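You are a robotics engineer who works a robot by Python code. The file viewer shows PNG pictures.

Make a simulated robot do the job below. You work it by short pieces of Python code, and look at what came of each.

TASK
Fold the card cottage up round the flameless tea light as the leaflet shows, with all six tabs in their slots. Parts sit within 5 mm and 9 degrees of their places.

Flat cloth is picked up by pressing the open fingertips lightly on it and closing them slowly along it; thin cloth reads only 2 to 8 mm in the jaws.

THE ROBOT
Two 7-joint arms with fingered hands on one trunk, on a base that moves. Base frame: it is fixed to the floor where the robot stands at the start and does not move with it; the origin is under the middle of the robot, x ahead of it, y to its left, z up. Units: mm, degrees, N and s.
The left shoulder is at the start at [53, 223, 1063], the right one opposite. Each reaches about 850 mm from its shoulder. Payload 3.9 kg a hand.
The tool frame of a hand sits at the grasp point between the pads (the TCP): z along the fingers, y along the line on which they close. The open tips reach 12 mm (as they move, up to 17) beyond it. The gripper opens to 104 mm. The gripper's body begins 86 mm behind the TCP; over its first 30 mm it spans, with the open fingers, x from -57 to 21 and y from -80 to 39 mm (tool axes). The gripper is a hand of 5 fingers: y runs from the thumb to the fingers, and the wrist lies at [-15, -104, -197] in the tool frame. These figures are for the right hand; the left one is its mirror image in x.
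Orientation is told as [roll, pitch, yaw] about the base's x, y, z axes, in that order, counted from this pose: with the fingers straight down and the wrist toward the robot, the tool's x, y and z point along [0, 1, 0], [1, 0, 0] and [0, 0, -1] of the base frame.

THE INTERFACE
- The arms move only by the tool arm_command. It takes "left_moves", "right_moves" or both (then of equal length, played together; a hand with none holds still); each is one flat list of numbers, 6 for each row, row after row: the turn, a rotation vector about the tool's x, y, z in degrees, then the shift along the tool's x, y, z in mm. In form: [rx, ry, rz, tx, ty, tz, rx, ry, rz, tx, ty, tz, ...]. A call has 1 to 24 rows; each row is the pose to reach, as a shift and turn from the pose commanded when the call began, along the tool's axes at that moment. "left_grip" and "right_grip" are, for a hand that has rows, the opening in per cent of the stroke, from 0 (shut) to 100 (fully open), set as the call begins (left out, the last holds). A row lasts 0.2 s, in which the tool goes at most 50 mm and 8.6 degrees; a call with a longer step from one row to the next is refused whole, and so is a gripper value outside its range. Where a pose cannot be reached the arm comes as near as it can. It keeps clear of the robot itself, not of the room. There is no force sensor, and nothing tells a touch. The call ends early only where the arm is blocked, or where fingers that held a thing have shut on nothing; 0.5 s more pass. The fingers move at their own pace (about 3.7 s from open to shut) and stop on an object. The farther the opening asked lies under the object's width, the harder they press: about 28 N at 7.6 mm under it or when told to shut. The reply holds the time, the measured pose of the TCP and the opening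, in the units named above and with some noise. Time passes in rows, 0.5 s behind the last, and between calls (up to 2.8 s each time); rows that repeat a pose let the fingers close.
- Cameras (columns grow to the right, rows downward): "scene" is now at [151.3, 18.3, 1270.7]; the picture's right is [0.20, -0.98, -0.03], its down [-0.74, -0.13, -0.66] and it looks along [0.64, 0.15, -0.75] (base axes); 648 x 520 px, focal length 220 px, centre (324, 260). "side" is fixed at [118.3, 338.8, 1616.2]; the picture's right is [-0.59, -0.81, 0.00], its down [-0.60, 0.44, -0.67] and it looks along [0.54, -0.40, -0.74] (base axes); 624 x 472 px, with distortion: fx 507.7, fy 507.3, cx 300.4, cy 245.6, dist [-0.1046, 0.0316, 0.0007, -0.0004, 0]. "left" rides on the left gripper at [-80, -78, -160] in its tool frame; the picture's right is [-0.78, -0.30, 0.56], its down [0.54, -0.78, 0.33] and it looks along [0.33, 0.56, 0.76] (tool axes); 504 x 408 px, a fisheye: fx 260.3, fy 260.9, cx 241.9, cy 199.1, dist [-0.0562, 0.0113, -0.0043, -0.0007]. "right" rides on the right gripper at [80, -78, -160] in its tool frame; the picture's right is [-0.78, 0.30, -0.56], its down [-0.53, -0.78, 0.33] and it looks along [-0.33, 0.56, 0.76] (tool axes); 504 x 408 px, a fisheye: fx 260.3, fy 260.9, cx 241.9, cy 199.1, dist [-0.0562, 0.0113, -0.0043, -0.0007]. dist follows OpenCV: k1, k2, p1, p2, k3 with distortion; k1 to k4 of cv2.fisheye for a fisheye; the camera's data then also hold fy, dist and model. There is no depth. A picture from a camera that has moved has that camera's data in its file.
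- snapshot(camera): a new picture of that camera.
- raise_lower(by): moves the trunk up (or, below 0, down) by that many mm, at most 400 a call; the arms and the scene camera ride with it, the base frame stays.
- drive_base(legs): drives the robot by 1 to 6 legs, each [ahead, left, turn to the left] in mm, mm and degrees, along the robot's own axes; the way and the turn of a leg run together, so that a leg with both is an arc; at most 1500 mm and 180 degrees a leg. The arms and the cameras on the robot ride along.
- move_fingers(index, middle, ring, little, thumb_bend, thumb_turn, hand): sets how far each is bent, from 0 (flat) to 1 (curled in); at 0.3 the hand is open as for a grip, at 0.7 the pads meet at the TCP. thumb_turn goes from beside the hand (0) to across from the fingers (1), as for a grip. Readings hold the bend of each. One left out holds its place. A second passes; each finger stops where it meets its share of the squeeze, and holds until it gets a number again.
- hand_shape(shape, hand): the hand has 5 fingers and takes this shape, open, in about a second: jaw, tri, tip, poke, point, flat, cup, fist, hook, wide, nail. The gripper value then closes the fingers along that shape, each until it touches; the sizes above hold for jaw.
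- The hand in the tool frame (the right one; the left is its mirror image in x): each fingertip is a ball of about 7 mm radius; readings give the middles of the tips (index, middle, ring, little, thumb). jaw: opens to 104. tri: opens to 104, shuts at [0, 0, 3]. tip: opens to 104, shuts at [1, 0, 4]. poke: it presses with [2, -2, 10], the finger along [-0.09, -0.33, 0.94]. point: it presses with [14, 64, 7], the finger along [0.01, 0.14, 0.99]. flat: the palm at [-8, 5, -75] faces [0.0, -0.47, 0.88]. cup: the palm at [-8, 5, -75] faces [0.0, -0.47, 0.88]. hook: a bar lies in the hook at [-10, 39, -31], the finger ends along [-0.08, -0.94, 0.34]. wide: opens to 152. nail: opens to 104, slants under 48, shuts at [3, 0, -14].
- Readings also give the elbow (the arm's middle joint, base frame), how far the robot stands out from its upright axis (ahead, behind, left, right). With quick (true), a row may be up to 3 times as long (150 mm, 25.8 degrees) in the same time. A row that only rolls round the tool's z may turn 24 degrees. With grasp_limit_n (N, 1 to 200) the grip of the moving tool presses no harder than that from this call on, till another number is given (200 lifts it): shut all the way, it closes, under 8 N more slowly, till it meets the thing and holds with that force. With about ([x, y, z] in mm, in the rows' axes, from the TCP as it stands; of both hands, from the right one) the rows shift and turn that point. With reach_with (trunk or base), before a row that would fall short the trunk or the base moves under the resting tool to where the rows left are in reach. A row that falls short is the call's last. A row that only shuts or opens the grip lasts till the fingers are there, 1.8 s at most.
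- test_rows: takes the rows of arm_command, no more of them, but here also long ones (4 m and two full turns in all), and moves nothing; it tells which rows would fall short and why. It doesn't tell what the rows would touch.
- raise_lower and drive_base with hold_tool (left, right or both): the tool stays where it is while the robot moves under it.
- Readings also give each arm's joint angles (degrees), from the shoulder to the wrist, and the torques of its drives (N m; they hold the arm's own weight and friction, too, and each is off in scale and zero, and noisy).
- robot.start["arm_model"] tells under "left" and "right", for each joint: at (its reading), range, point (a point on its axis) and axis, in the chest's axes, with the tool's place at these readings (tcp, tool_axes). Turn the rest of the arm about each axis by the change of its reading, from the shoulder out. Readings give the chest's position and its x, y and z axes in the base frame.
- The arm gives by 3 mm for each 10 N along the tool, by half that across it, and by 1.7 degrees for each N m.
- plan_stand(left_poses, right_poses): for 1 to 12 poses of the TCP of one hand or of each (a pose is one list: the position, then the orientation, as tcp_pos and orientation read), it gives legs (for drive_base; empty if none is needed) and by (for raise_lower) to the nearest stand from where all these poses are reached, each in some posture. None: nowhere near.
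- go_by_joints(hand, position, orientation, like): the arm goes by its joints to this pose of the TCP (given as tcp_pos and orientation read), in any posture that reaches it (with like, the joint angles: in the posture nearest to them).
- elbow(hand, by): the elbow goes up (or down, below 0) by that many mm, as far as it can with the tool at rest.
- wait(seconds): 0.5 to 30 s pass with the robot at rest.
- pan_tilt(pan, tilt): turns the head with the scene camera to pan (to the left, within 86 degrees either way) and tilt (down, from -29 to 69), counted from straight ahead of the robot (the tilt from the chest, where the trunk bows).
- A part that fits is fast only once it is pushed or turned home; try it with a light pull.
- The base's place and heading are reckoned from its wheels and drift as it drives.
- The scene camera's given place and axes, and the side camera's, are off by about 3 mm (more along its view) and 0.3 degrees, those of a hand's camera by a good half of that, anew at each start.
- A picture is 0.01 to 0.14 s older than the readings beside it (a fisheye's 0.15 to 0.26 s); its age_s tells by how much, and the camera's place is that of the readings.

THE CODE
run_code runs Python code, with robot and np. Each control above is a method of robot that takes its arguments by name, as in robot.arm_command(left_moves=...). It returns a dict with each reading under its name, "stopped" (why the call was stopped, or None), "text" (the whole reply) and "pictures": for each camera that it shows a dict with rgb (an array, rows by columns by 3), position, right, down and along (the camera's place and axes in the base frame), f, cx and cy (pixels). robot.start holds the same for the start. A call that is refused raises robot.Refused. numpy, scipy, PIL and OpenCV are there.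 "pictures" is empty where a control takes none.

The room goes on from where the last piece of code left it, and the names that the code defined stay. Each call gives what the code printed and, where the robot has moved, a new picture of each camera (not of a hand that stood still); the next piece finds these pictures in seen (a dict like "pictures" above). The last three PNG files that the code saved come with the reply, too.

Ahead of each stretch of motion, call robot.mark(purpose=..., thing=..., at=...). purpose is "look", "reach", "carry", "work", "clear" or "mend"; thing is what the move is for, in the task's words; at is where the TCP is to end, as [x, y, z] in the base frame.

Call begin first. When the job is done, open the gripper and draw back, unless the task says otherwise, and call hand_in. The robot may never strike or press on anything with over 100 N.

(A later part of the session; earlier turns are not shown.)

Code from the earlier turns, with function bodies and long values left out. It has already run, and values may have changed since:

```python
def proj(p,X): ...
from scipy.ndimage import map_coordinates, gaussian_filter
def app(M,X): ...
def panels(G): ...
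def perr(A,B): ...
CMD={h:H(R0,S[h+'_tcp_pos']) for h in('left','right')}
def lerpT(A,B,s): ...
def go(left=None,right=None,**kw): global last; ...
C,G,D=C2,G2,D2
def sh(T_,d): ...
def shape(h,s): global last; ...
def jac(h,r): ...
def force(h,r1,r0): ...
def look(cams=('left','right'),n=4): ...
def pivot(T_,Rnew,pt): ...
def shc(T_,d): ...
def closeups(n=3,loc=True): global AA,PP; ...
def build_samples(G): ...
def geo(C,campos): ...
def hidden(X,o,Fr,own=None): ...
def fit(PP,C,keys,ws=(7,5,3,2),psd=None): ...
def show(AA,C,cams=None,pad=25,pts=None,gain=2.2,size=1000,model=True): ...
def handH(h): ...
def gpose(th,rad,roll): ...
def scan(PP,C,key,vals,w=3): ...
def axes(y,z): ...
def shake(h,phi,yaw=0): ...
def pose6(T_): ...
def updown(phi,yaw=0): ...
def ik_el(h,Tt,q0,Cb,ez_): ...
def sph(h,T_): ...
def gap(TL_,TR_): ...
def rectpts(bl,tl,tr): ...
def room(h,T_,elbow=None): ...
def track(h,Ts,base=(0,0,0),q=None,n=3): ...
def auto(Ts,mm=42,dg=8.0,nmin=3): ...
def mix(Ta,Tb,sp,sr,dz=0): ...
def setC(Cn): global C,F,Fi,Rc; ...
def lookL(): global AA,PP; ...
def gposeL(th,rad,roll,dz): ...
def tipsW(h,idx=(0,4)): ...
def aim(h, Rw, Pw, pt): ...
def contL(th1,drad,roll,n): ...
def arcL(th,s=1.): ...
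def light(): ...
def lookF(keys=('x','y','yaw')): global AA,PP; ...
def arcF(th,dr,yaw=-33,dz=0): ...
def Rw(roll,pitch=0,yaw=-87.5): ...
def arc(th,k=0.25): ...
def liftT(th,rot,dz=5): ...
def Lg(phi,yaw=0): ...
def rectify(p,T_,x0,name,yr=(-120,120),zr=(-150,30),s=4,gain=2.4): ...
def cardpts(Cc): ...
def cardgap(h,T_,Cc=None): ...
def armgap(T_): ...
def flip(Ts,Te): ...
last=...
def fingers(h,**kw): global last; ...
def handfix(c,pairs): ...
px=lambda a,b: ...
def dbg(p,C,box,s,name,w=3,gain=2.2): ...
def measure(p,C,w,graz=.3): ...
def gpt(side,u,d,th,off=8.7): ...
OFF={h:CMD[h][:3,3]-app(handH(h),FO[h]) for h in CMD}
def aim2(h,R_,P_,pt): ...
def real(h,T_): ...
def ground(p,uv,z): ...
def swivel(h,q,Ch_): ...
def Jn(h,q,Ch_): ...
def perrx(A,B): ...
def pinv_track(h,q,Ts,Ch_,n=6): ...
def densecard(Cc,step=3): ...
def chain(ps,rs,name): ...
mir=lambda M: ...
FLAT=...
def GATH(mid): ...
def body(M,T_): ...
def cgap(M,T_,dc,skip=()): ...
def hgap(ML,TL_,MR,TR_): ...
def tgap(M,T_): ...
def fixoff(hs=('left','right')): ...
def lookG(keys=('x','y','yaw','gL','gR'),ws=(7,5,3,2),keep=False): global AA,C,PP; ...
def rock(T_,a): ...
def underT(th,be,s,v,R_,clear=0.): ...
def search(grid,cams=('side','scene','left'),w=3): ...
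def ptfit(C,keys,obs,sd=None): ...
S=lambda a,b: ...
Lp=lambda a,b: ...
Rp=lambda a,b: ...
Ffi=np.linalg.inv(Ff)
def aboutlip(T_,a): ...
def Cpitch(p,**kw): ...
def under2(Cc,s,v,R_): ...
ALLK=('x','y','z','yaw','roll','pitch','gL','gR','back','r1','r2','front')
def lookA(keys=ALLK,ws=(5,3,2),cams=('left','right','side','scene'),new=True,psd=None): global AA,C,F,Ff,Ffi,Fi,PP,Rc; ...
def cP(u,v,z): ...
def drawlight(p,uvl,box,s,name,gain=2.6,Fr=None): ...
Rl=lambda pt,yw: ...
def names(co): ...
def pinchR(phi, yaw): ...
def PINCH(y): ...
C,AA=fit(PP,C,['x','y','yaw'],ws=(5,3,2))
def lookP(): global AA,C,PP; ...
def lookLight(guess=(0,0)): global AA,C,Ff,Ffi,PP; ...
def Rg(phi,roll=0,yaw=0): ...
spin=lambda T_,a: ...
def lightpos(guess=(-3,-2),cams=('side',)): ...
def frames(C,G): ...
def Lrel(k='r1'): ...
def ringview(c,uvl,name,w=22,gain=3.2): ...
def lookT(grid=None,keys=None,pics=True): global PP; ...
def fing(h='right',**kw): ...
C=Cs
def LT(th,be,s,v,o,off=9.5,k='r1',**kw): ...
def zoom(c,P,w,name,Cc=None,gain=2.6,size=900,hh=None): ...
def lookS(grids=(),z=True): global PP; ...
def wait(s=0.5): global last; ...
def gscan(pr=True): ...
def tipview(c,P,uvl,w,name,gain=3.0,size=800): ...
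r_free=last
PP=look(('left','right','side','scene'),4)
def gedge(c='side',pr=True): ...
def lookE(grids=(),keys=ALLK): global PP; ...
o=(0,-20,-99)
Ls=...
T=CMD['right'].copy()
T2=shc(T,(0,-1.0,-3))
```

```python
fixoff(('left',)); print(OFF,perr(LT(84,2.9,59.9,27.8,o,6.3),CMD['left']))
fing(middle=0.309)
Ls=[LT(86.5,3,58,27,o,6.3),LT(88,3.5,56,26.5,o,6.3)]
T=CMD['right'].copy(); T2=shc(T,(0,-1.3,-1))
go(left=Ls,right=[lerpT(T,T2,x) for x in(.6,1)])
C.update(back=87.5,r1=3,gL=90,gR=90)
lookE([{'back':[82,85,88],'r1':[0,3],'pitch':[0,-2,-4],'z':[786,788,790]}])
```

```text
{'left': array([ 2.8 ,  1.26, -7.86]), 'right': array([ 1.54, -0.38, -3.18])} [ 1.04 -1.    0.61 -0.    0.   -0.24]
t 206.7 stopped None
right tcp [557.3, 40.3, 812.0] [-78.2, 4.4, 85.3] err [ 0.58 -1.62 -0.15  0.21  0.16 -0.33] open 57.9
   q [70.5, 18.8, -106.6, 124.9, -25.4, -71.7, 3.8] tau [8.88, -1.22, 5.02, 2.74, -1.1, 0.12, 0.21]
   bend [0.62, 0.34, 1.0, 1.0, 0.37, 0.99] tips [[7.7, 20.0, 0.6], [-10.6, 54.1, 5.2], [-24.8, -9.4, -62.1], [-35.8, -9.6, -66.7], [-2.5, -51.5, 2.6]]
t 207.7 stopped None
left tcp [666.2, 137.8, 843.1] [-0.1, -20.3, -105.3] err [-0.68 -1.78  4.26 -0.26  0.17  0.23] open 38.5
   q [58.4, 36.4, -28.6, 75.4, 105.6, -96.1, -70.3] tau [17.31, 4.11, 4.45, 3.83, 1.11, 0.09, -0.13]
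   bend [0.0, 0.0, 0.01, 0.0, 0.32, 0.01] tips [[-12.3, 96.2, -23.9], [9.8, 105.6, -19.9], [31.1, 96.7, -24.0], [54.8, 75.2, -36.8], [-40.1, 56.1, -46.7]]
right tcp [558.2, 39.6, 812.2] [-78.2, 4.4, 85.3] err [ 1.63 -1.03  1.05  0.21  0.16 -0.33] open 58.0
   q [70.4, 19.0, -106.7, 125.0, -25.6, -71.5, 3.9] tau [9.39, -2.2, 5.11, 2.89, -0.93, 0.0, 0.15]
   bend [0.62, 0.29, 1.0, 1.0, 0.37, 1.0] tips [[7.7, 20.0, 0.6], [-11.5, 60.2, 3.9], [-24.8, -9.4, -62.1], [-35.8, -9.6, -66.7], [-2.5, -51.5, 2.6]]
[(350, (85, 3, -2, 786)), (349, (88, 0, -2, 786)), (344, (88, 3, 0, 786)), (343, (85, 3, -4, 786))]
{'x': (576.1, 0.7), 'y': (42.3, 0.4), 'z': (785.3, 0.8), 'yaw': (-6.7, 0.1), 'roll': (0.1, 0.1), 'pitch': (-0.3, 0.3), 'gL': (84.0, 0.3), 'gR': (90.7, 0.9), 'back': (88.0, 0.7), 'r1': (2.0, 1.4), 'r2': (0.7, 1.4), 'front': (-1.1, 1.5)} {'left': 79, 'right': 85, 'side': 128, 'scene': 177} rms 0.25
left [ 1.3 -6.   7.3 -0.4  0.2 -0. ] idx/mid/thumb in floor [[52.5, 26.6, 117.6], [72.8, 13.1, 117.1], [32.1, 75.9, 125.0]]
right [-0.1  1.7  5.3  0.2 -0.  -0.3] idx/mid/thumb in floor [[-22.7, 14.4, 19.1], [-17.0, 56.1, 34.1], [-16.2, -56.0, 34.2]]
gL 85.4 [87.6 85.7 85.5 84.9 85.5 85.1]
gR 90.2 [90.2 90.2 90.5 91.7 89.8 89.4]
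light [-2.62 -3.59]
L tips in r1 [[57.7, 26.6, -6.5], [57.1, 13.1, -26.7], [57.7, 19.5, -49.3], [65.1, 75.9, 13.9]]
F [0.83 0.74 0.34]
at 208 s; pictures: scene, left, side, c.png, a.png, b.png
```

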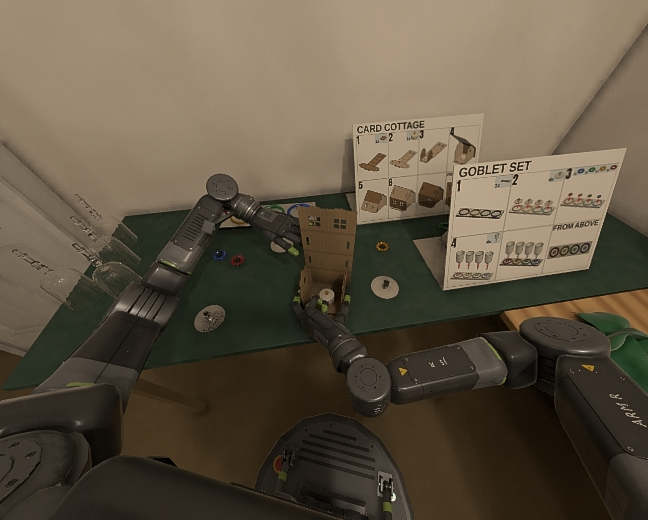

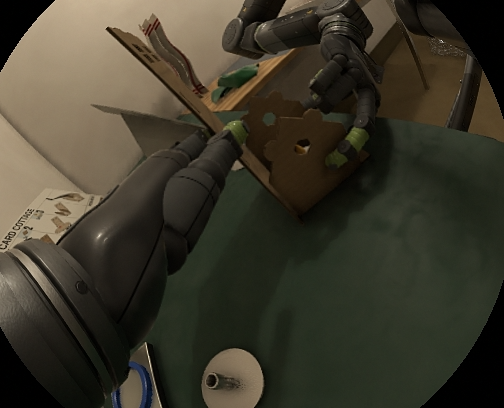

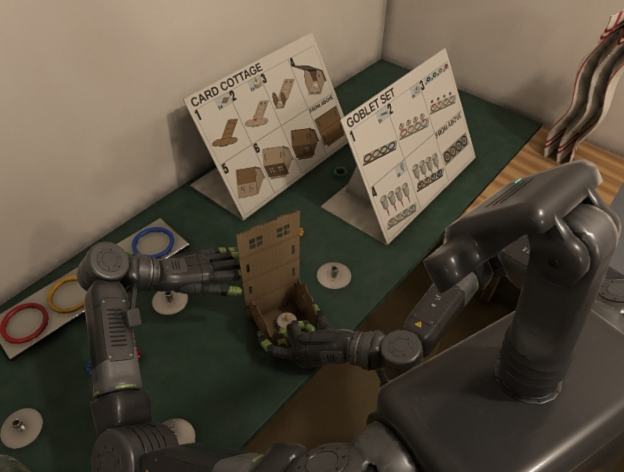

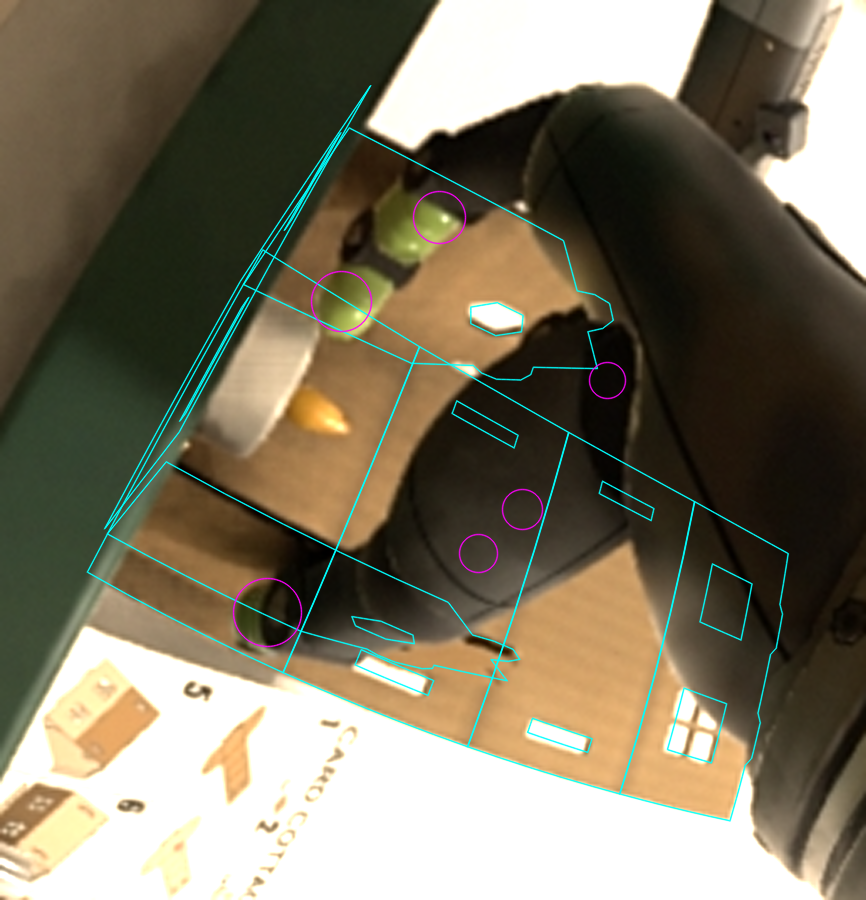

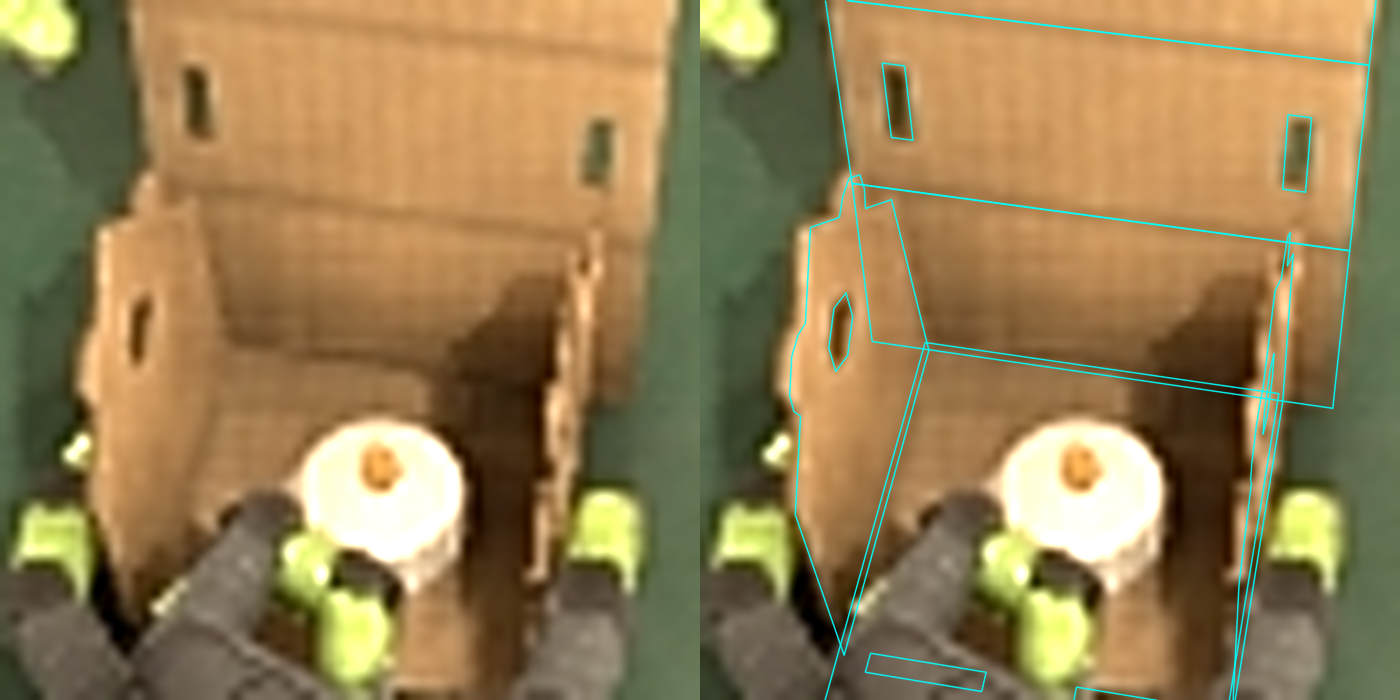

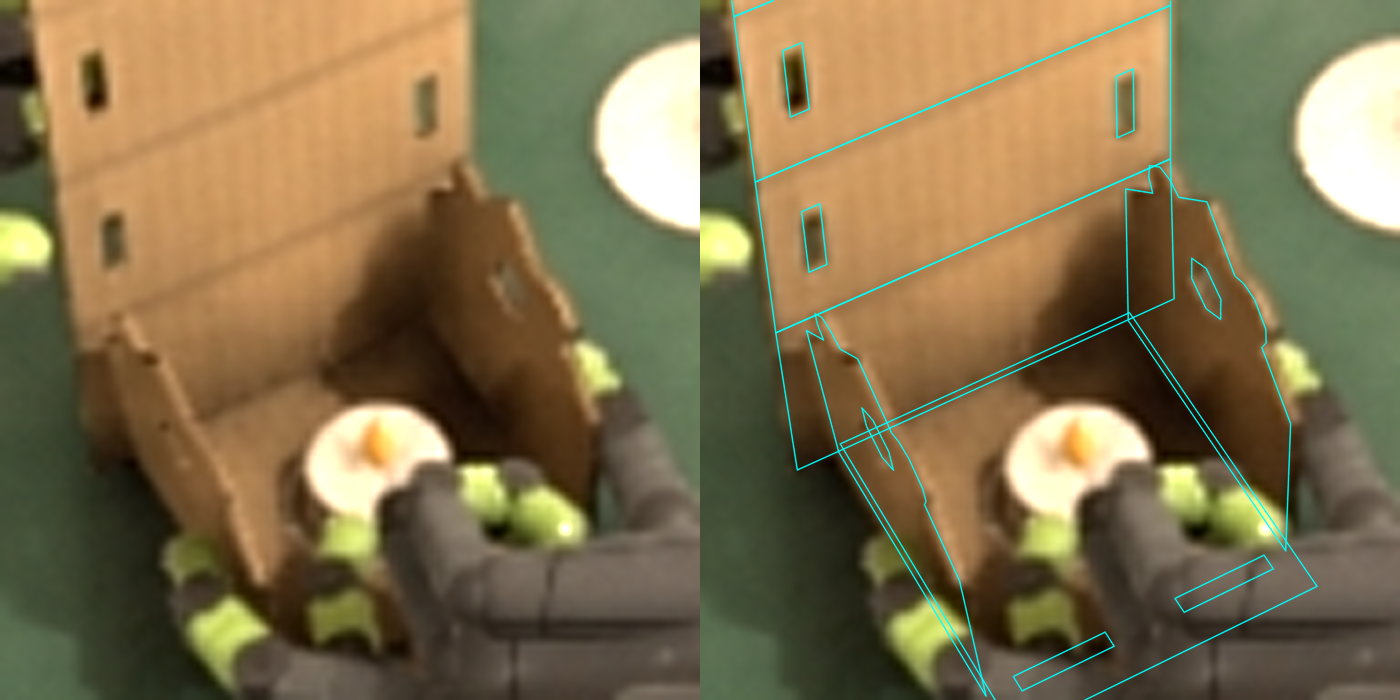

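```python
fing(middle=0.314); wait(0.5)
C.update(gL=89.5,gR=90.3)
lookE([{'gL':[84,87,90,93],'pitch':[0,-1.5,-3],'back':[85,86.5,88]}])
```

```text
t 208.7 stopped None
right tcp [558.1, 39.9, 812.5] [-78.2, 4.5, 85.3] err [ 1.53 -0.73  1.35  0.11  0.17 -0.33] open 58.2
   q [70.4, 19.0, -106.6, 125.0, -25.5, -71.6, 3.8] tau [9.59, -1.71, 5.17, 2.87, -1.16, 0.11, 0.21]
   bend [0.62, 0.32, 1.0, 1.0, 0.37, 1.0] tips [[7.7, 20.0, 0.6], [-12.0, 56.1, 3.7], [-24.8, -9.4, -62.1], [-35.8, -9.6, -66.7], [-2.5, -51.5, 2.6]]
209.3 [0.62, 0.32, 1.0, 1.0, 0.37, 1.0] [7.7, 20.0, 0.6] [-11.0, 55.5, 4.0] [-2.5, -51.5, 2.6] 58.2 [-1.16, 0.03, 0.18]
[(390, (84, 0, 88)), (389, (84, -1.5, 86.5)), (383, (84, 0, 86.5)), (383, (84, -1.5, 88))]
{'x': (575.2, 0.7), 'y': (42.0, 0.4), 'z': (785.9, 0.8), 'yaw': (-6.2, 0.1), 'roll': (0.1, 0.1), 'pitch': (-0.1, 0.2), 'gL': (89.0, 0.4), 'gR': (92.6, 0.8), 'back': (87.0, 1.0), 'r1': (3.6, 1.6), 'r2': (-0.3, 1.4), 'front': (-0.9, 1.5)} {'left': 88, 'right': 82, 'side': 134, 'scene': 142} rms 0.25
left [ 0.5 -7.5  6.2 -0.5  0.2 -0. ] idx/mid/thumb in floor [[52.7, 25.2, 116.2], [72.9, 11.5, 115.7], [32.8, 74.6, 123.5]]
right [ 0.4  2.3  6.3  0.2 -0.1 -0.3] idx/mid/thumb in floor [[-21.3, 15.5, 19.5], [-15.1, 52.5, 34.4], [-15.3, -54.9, 34.7]]
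gL 89.2 [ 94.5  89.6  89.2  89.1  89.2 102.9]
gR 91.5 [91.8 91.6 91.6 92.9 90.4 90.4]
light [-2.45 -3.5 ]
L tips in r1 [[56.3, 25.2, -6.2], [55.5, 11.5, -26.3], [56.0, 17.7, -48.9], [63.8, 74.6, 13.7]]
F [-0.12  0.49 -0.16]
at 209 s; pictures: scene, side, c.png, a.png, b.png
```

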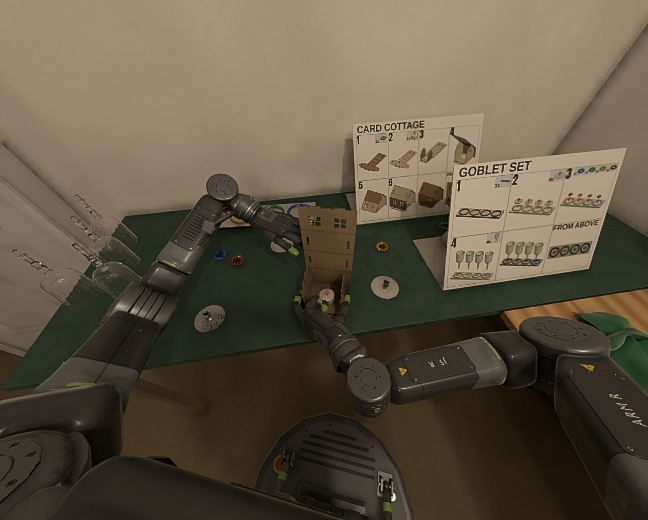

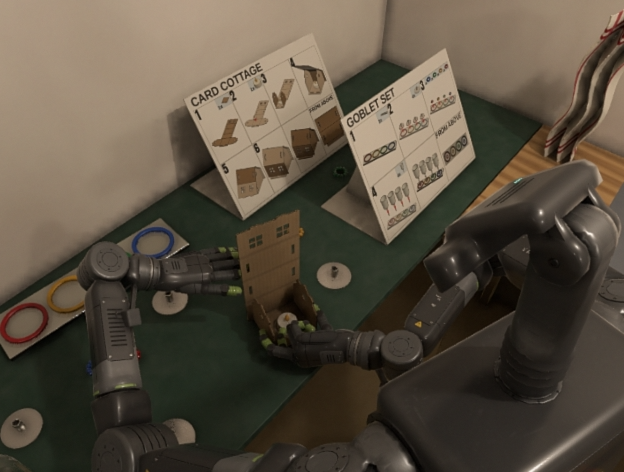

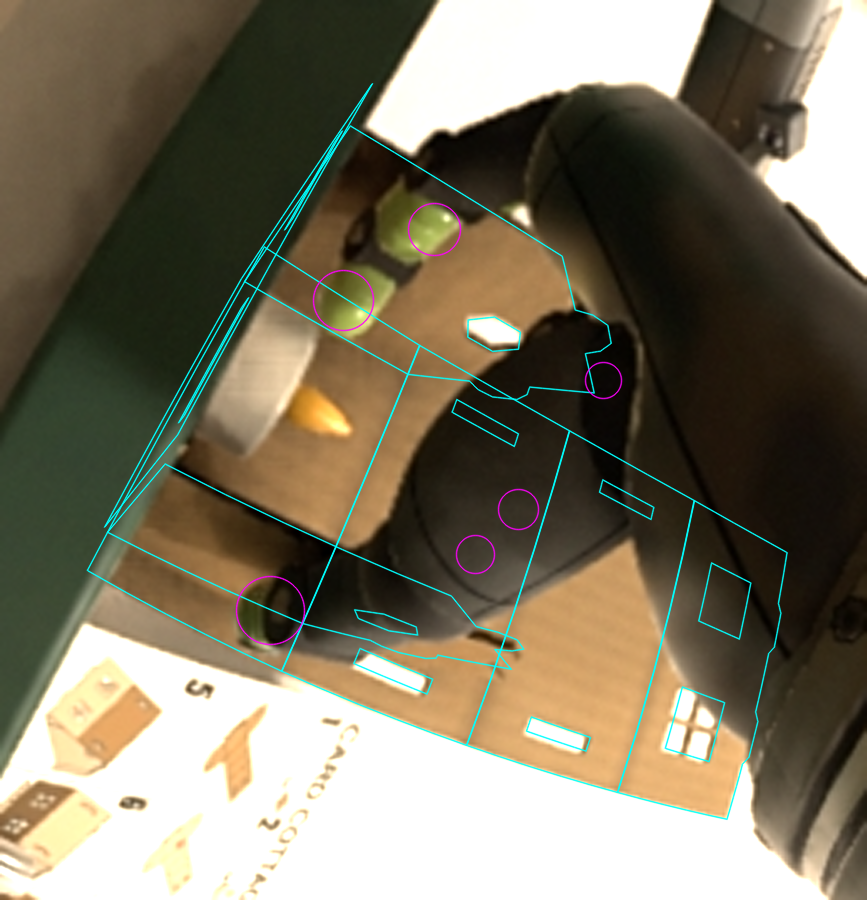

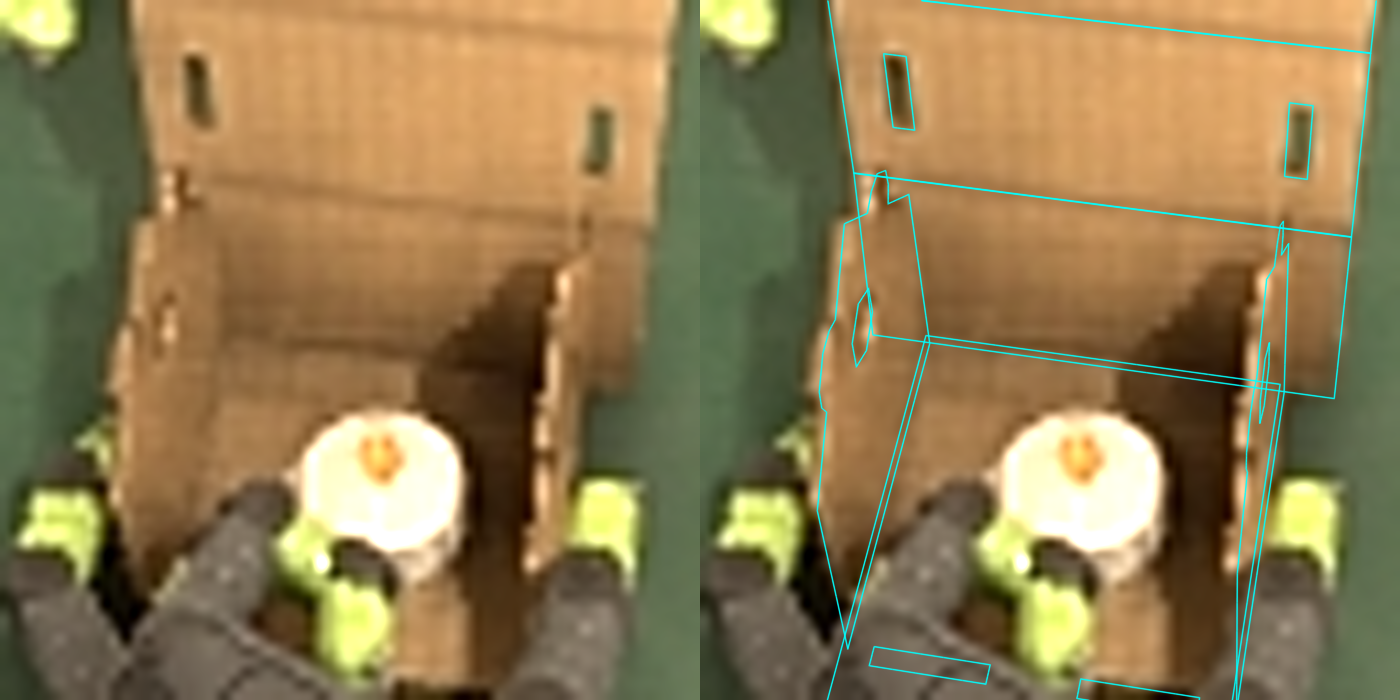

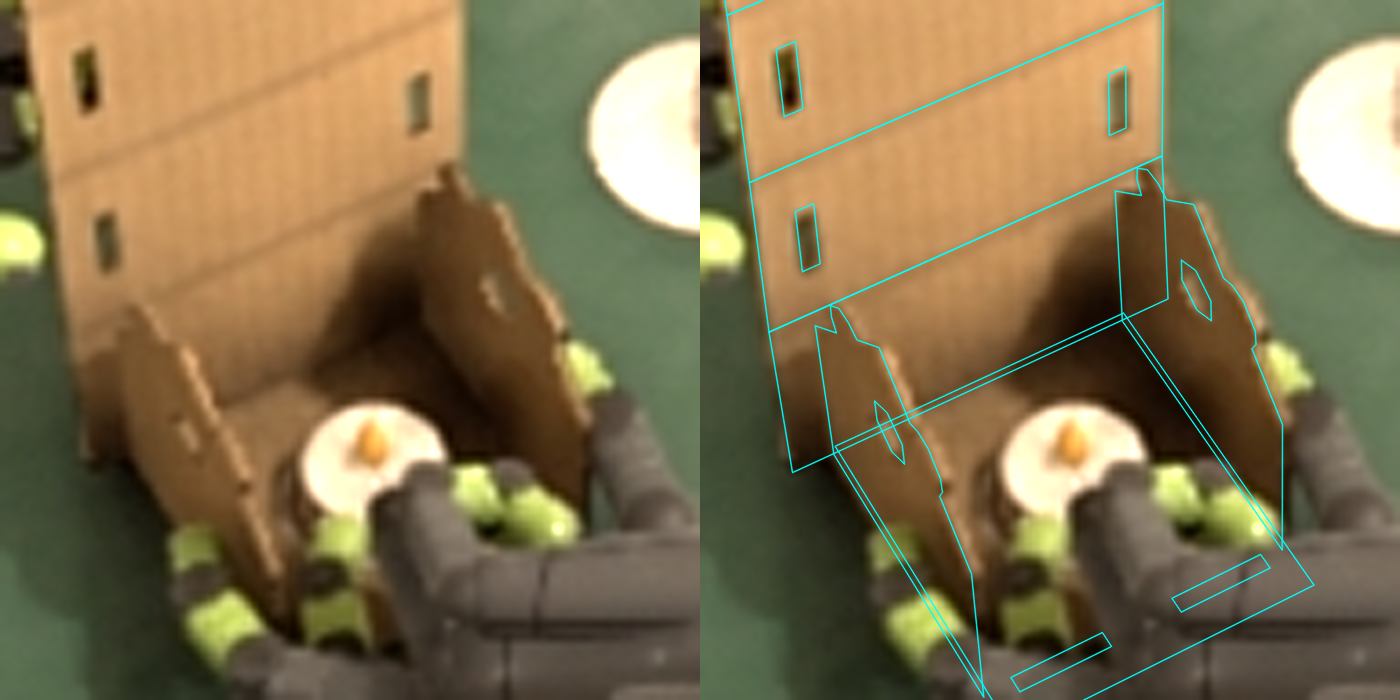

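```python
T=CMD['right'].copy(); T2=shc(T,(0,-1.3,-1.0)); TL=CMD['left'].copy()
go(left=[shc(TL,(-1,0,-1.5))],right=[T2])
C.update(gL=90,gR=90.3)
lookE()
```

```text
t 209.8 stopped None
left tcp [665.7, 137.9, 839.6] [-0.1, -20.3, -105.3] err [-0.19 -1.78  2.26 -0.26  0.17  0.23] open 38.6
   q [58.0, 36.5, -28.6, 75.7, 105.6, -96.0, -70.3] tau [16.41, 4.05, 4.42, 4.15, 1.07, 0.18, -0.07]
   bend [0.0, 0.0, 0.01, 0.0, 0.32, 0.01] tips [[-12.3, 96.2, -23.9], [9.8, 105.6, -19.9], [31.1, 96.7, -24.0], [54.8, 75.2, -36.8], [-40.1, 56.1, -46.7]]
right tcp [557.0, 39.7, 810.8] [-78.2, 4.4, 85.3] err [ 0.57  0.36  0.65  0.21  0.16 -0.33] open 58.2
   q [70.3, 19.3, -106.8, 125.0, -25.8, -71.3, 3.9] tau [8.53, -0.74, 4.62, 2.73, -1.0, 0.07, 0.27]
   bend [0.62, 0.32, 1.0, 1.0, 0.37, 1.0] tips [[7.7, 20.0, 0.6], [-11.9, 56.6, 4.8], [-24.8, -9.4, -62.1], [-35.8, -9.6, -66.7], [-3.2, -52.5, 2.8]]
{'x': (575.6, 0.7), 'y': (41.7, 0.4), 'z': (785.6, 0.8), 'yaw': (-6.3, 0.1), 'roll': (0.1, 0.1), 'pitch': (-0.1, 0.3), 'gL': (88.7, 0.4), 'gR': (90.7, 0.9), 'back': (87.9, 0.9), 'r1': (3.0, 1.6), 'r2': (0.2, 1.4), 'front': (-1.2, 1.5)} {'left': 87, 'right': 83, 'side': 125, 'scene': 142} rms 0.24
left [ 0.8 -7.3  6.2 -0.5  0.1  0. ] idx/mid/thumb in floor [[51.6, 25.6, 115.0], [71.8, 12.0, 114.5], [31.5, 75.1, 122.2]]
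right [ 0.3  3.2  6.3  0.2 -0.1 -0.4] idx/mid/thumb in floor [[-22.0, 15.4, 18.8], [-14.9, 53.5, 34.3], [-15.8, -56.0, 34.6]]
gL 90.6 [ 95.9  91.1  91.1  90.5  90.5 102.9]
gR 90.0 [89.9 89.9 90.2 91.1 89.9 89.8]
light [-2.71 -3.44]
L tips in r1 [[54.9, 25.6, -6.2], [54.2, 12.0, -26.3], [54.5, 18.2, -48.9], [62.5, 75.1, 13.8]]
F [0.81 0.88 0.47]
at 210 s; pictures: scene, side, c.png, a.png, b.png
```

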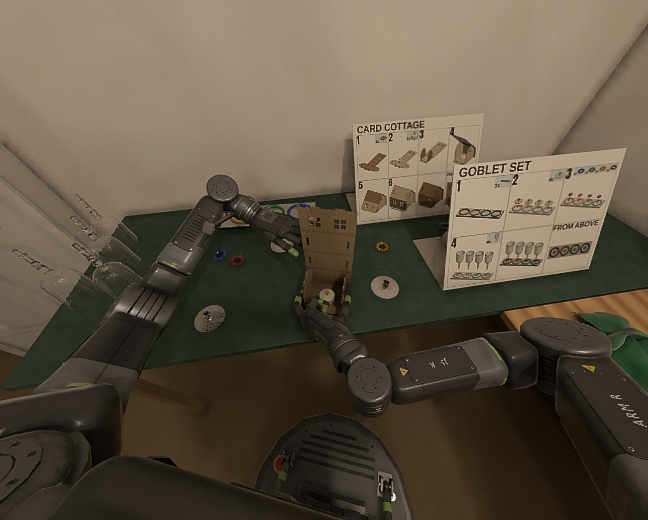

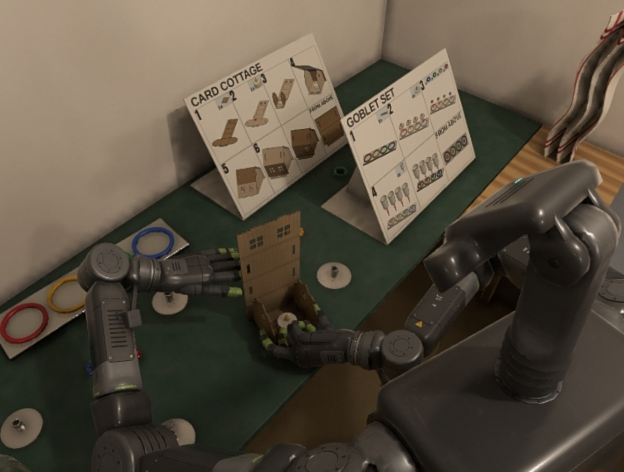

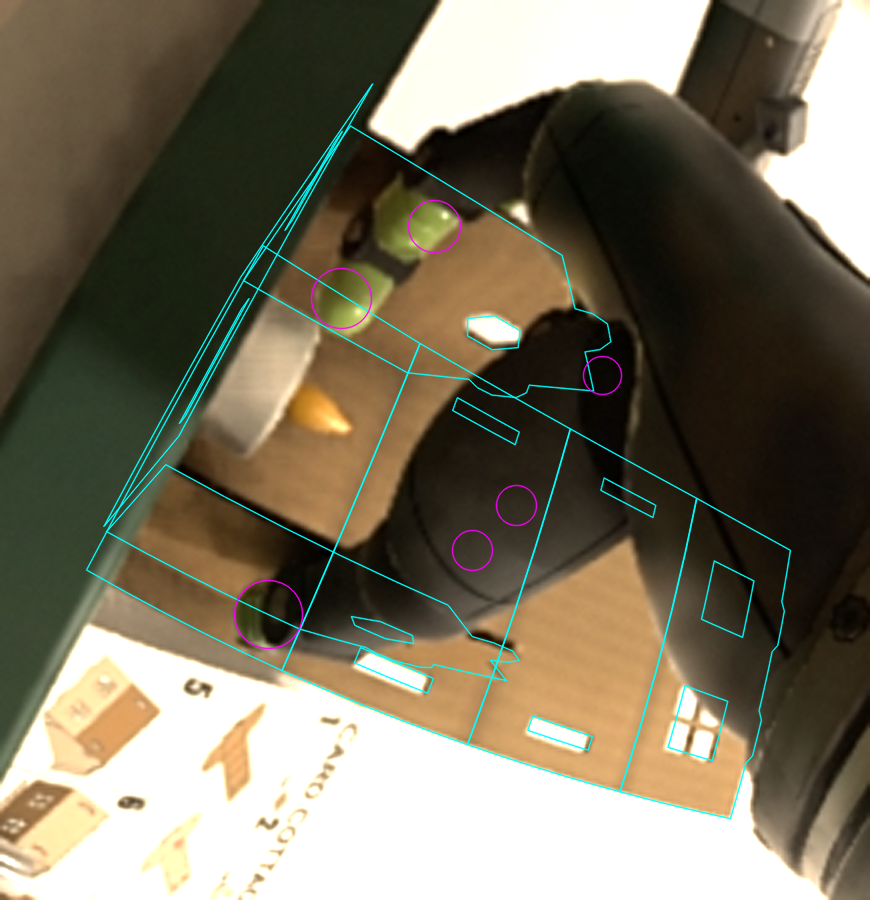

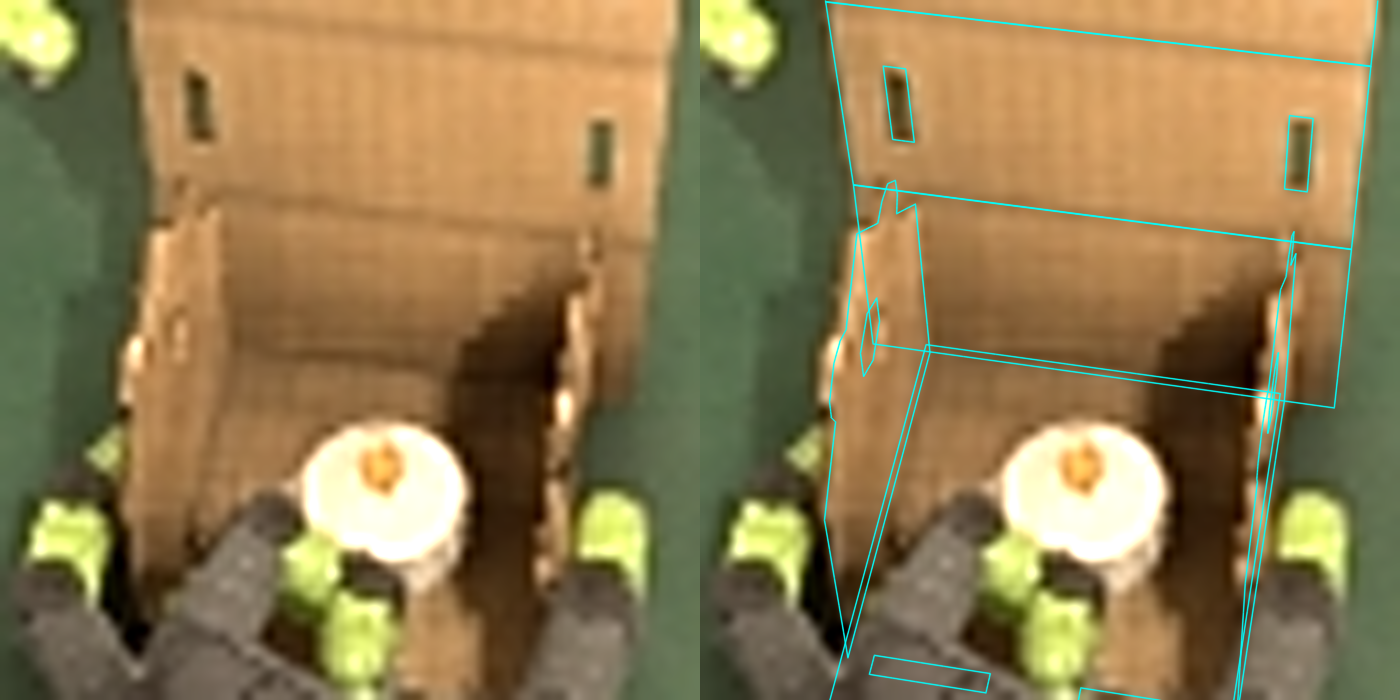

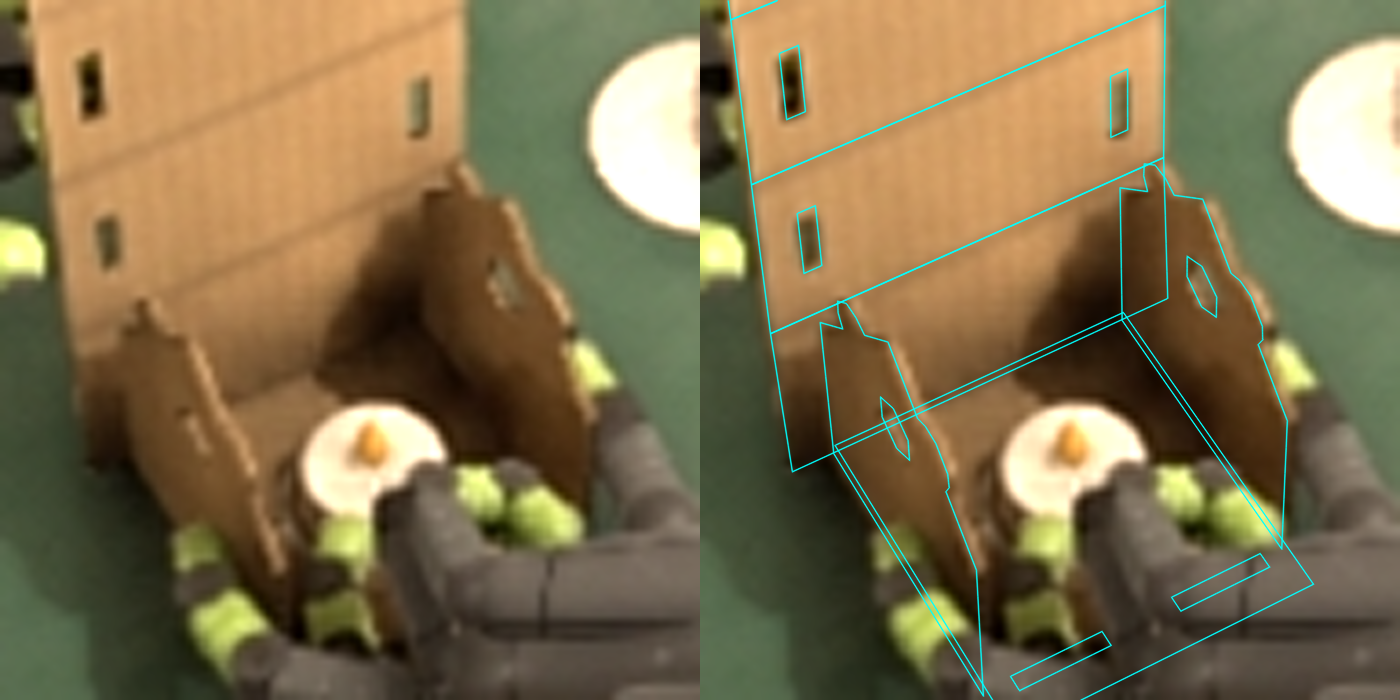

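```python
OFF['left']=OFF['left']-perr(LT(88.2,3,54.8,25.6,o,6.2),CMD['left'])[:3]; print(OFF['left'],perr(LT(88.2,3,54.8,25.6,o,6.2),CMD['left']))
tab=[(90,4,53,6.2,-20),(90,10,51,6.5,-19),(90,17,49,7,-18),(90,24,47.5,7.5,-17),(90,30,46.5,8,-16),(90,34,46,8.3,-15.5),(90,36,45.5,8.4,-15)]
Ls=[LT(th,be,s,25.5,(0,p,-99),off) for th,be,s,off,p in tab]
print([cgap(FLAT,real('left',T),densecard(dict(C,back=90,r1=t[1]),2),[m[2] for m in FLAT if 'thumb' not in m[2]]) for T,t in zip(Ls,tab)])
T=CMD['right'].copy(); T2=sh(T,(0,0,-3))
robot.mark(purpose='work',thing='roof of the card cottage onto the rear tabs',at=[float(x) for x in Ls[-1][:3,3]])
l_0=last
go(left=Ls,right=[lerpT(T,T2,x) for x in(.2,.4,.6,.75,.85,.95,1)]); print(force('left',last,r_free))
C.update(back=90,r1=31)
lookE([{'r1':[18,21,24,27,30,33,36],'pitch':[0,-3,-6],'z':[786,789,792]}])
```

```text
[ 3.74  3.25 -8.14] [ 0.    0.    0.    0.   -0.    0.32]
[(11.8, 'thumb0', 'r1'), (10.7, 'thumb0', 'r1'), (9.2, 'thumb0', 'r2'), (7.8, 'thumb0', 'r2'), (6.6, 'thumb0', 'r2'), (6.0, 'thumb0', 'r2'), (5.8, 'thumb0', 'r2')]
t 211.7 stopped None
left tcp [640.9, 146.8, 835.2] [-0.2, -15.8, -104.6] err [ 0.57 -0.04  3.74 -0.72  0.39  0.6 ] open 40.9
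   q [54.7, 40.3, -28.4, 84.9, 104.0, -94.6, -65.8] tau [14.38, 5.01, 3.67, 3.97, 0.92, -0.28, -0.21]
   bend [0.0, 0.0, 0.01, 0.0, 0.32, 0.01] tips [[-9.4, 99.3, -27.8], [9.8, 105.6, -19.9], [31.1, 96.7, -24.0], [54.8, 75.2, -36.8], [-40.1, 56.1, -46.7]]
right tcp [558.1, 39.7, 808.3] [-78.2, 4.5, 85.3] err [ 1.67  0.36  1.15  0.11  0.17 -0.33] open 58.7
   q [70.0, 19.3, -106.9, 124.6, -26.2, -71.1, 4.1] tau [9.41, -2.42, 5.18, 2.64, -1.16, 0.07, 0.15]
   bend [0.62, 0.32, 1.0, 1.0, 0.37, 1.0] tips [[7.7, 20.0, 0.6], [-11.9, 56.6, 4.8], [-24.8, -9.4, -62.1], [-35.8, -9.6, -66.7], [-2.5, -52.8, 1.8]]
[ 0.67 -0.92  2.56]
[(201, (18, -3, 786)), (194, (21, 0, 786)), (186, (21, 0, 789)), (186, (18, -3, 789))]
{'x': (574.5, 0.7), 'y': (42.0, 0.7), 'z': (784.8, 0.9), 'yaw': (-5.5, 0.1), 'roll': (0.2, 0.1), 'pitch': (-1.6, 0.4), 'gL': (89.6, 0.4), 'gR': (89.0, 0.6), 'back': (91.8, 1.4), 'r1': (15.8, 2.7), 'r2': (3.6, 2.4), 'front': (-5.3, 1.8)} {'left': 55, 'right': 73, 'side': 87, 'scene': 123} rms 0.31
left [ 1.9 -4.   7.  -0.7  0.5  0.3] idx/mid/thumb in floor [[33.4, 26.1, 107.9], [50.8, 14.8, 101.5], [11.1, 77.2, 114.9]]
right [-0.6  1.8  5.1  0.2 -0.  -0.5] idx/mid/thumb in floor [[-20.9, 14.0, 15.8], [-12.8, 52.1, 31.0], [-16.5, -57.7, 31.2]]
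gL 91.0 [ 90.8  91.2  91.6  90.7 101.6  90.9]
gR 89.8 [89.7 89.5 90.  90.8 96.2 89.5]
light [-2.07 -4.97]
L tips in r1 [[48.3, 26.1, -6.3], [36.9, 14.8, -20.9], [30.8, 20.8, -42.7], [61.8, 77.2, 12.9]]
F [-0.31 -0.15 -0.11]
at 212 s; pictures: scene, right, left, side, c.png, a.png, b.png
```

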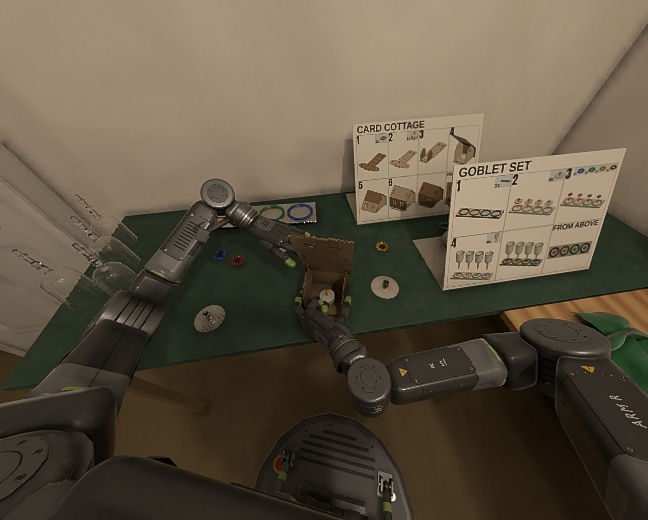

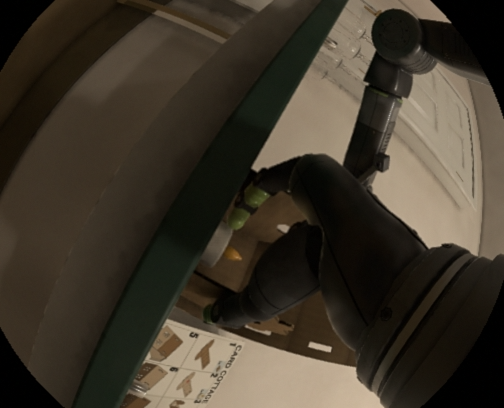

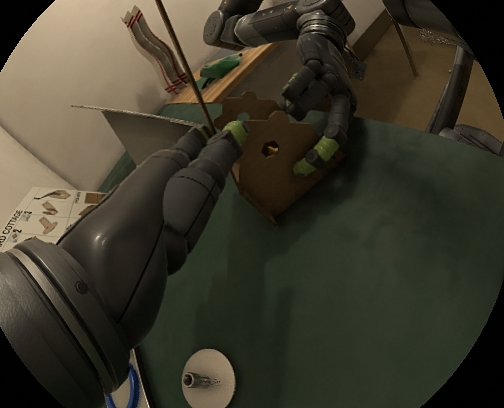

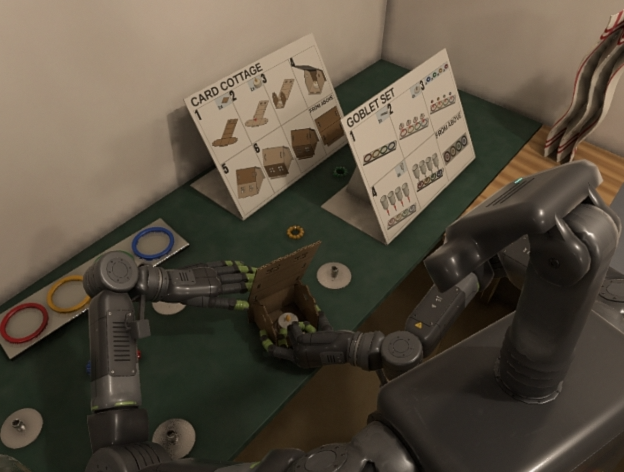

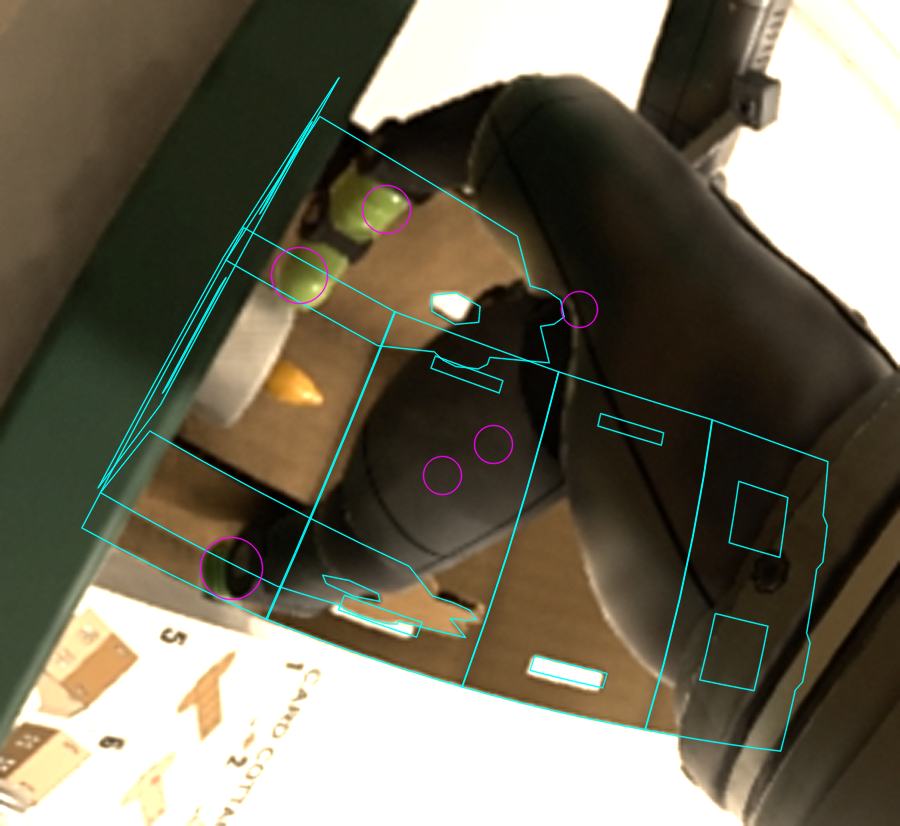

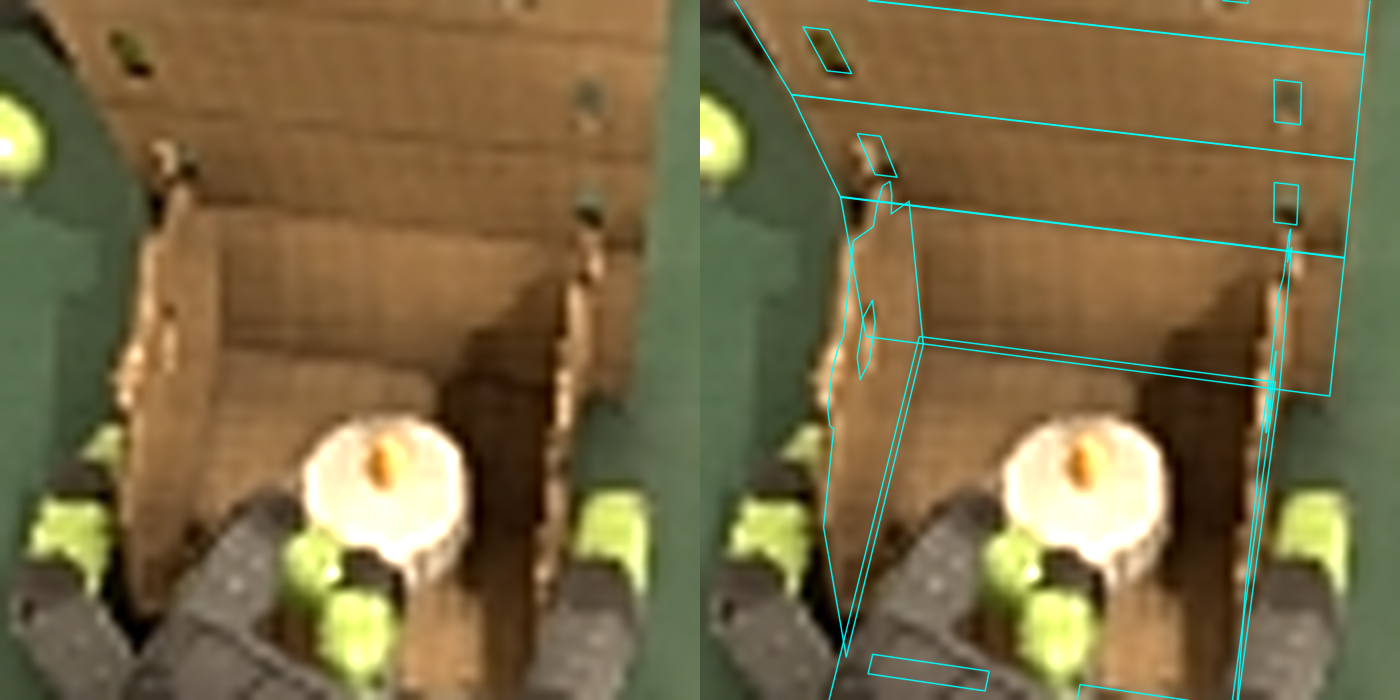

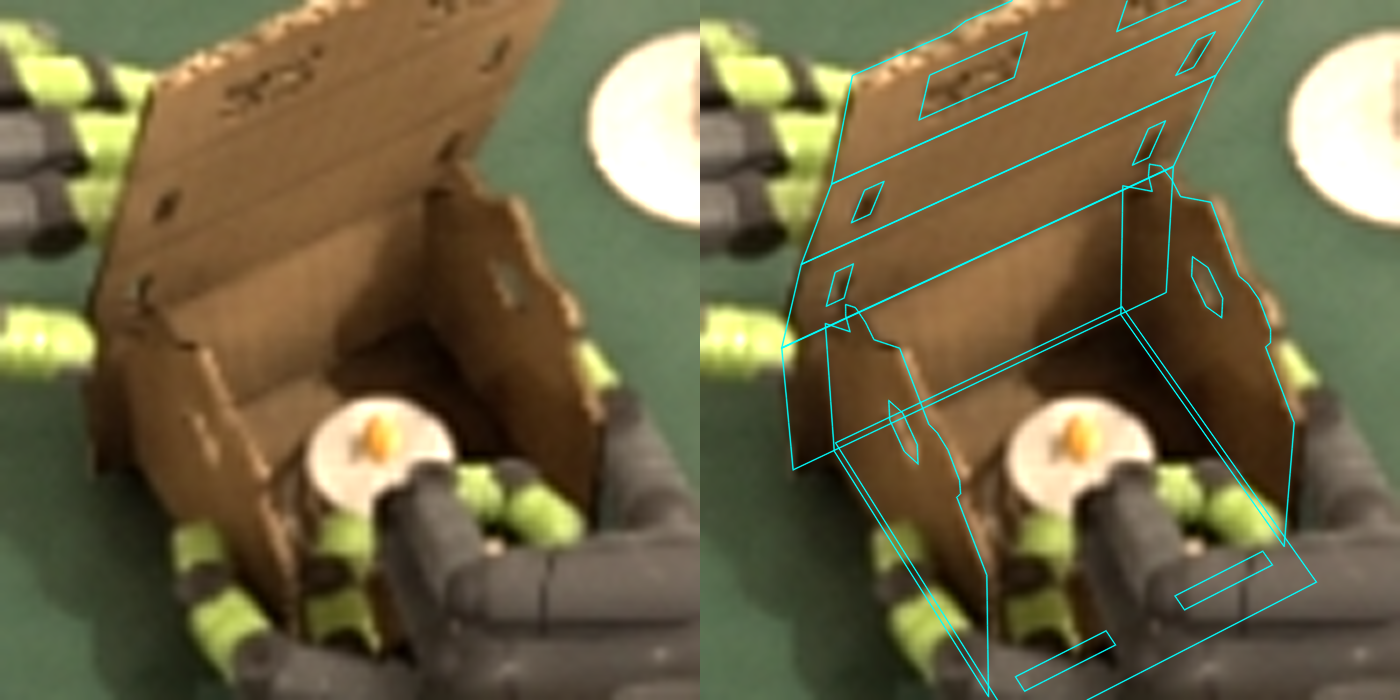

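```python
C.update(r2=0.3,front=0,back=90.3,r1=19,pitch=0,z=785.7,roll=0)
search({'r1':[17,18,19,20,21,22],'x':[573,574,575,576],'yaw':[-6.3,-5.7,-5.1]})
lookA(('x','y','z','yaw','pitch','r1','gL','gR'),new=False,ws=(4,3,2)); C.update(gedge()); print(lightpos()); Lrel()
zoom('left',[0,0,65],90,'a.png',size=800); zoom('side',[0,0,85],62,'b.png',size=800)
P=app(Ffi,tipsW('right',(0,))); tipview('side',P,lightpos(),22,'c.png')
```

```text
[(237, (19, 574, -6.3)), (237, (19, 573, -6.3)), (228, (19, 575, -6.3)), (228, (19, 574, -5.7))]
{'x': (573.0, 0.8), 'y': (42.0, 0.7), 'z': (784.7, 0.9), 'yaw': (-5.5, 0.2), 'pitch': (-1.6, 0.4), 'r1': (18.1, 0.5), 'gL': (89.7, 0.5), 'gR': (91.5, 0.5)} {'left': 53, 'right': 73, 'side': 45, 'scene': 122} rms 0.32
left [ 0.4 -4.1  6.1 -0.7  0.6  0.2] idx/mid/thumb in floor [[33.3, 25.6, 107.2], [50.7, 14.3, 100.7], [11.0, 76.7, 114.4]]
right [-1.9  1.9  4.8  0.2 -0.1 -0.5] idx/mid/thumb in floor [[-20.8, 14.1, 15.8], [-12.7, 52.1, 31.0], [-16.3, -57.7, 31.0]]
gL 91.1 [ 97.5  91.7  92.3  90.7 101.   90.9]
gR 89.8 [90.  89.6 90.1 89.8 89.5 88.2]
[-0.5  -4.98]
L tips in r1 [[48.1, 25.6, -5.0], [36.5, 14.3, -19.5], [30.0, 20.3, -41.2], [62.0, 76.7, 13.9]]
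at 212 s; pictures: a.png, b.png, c.png
```

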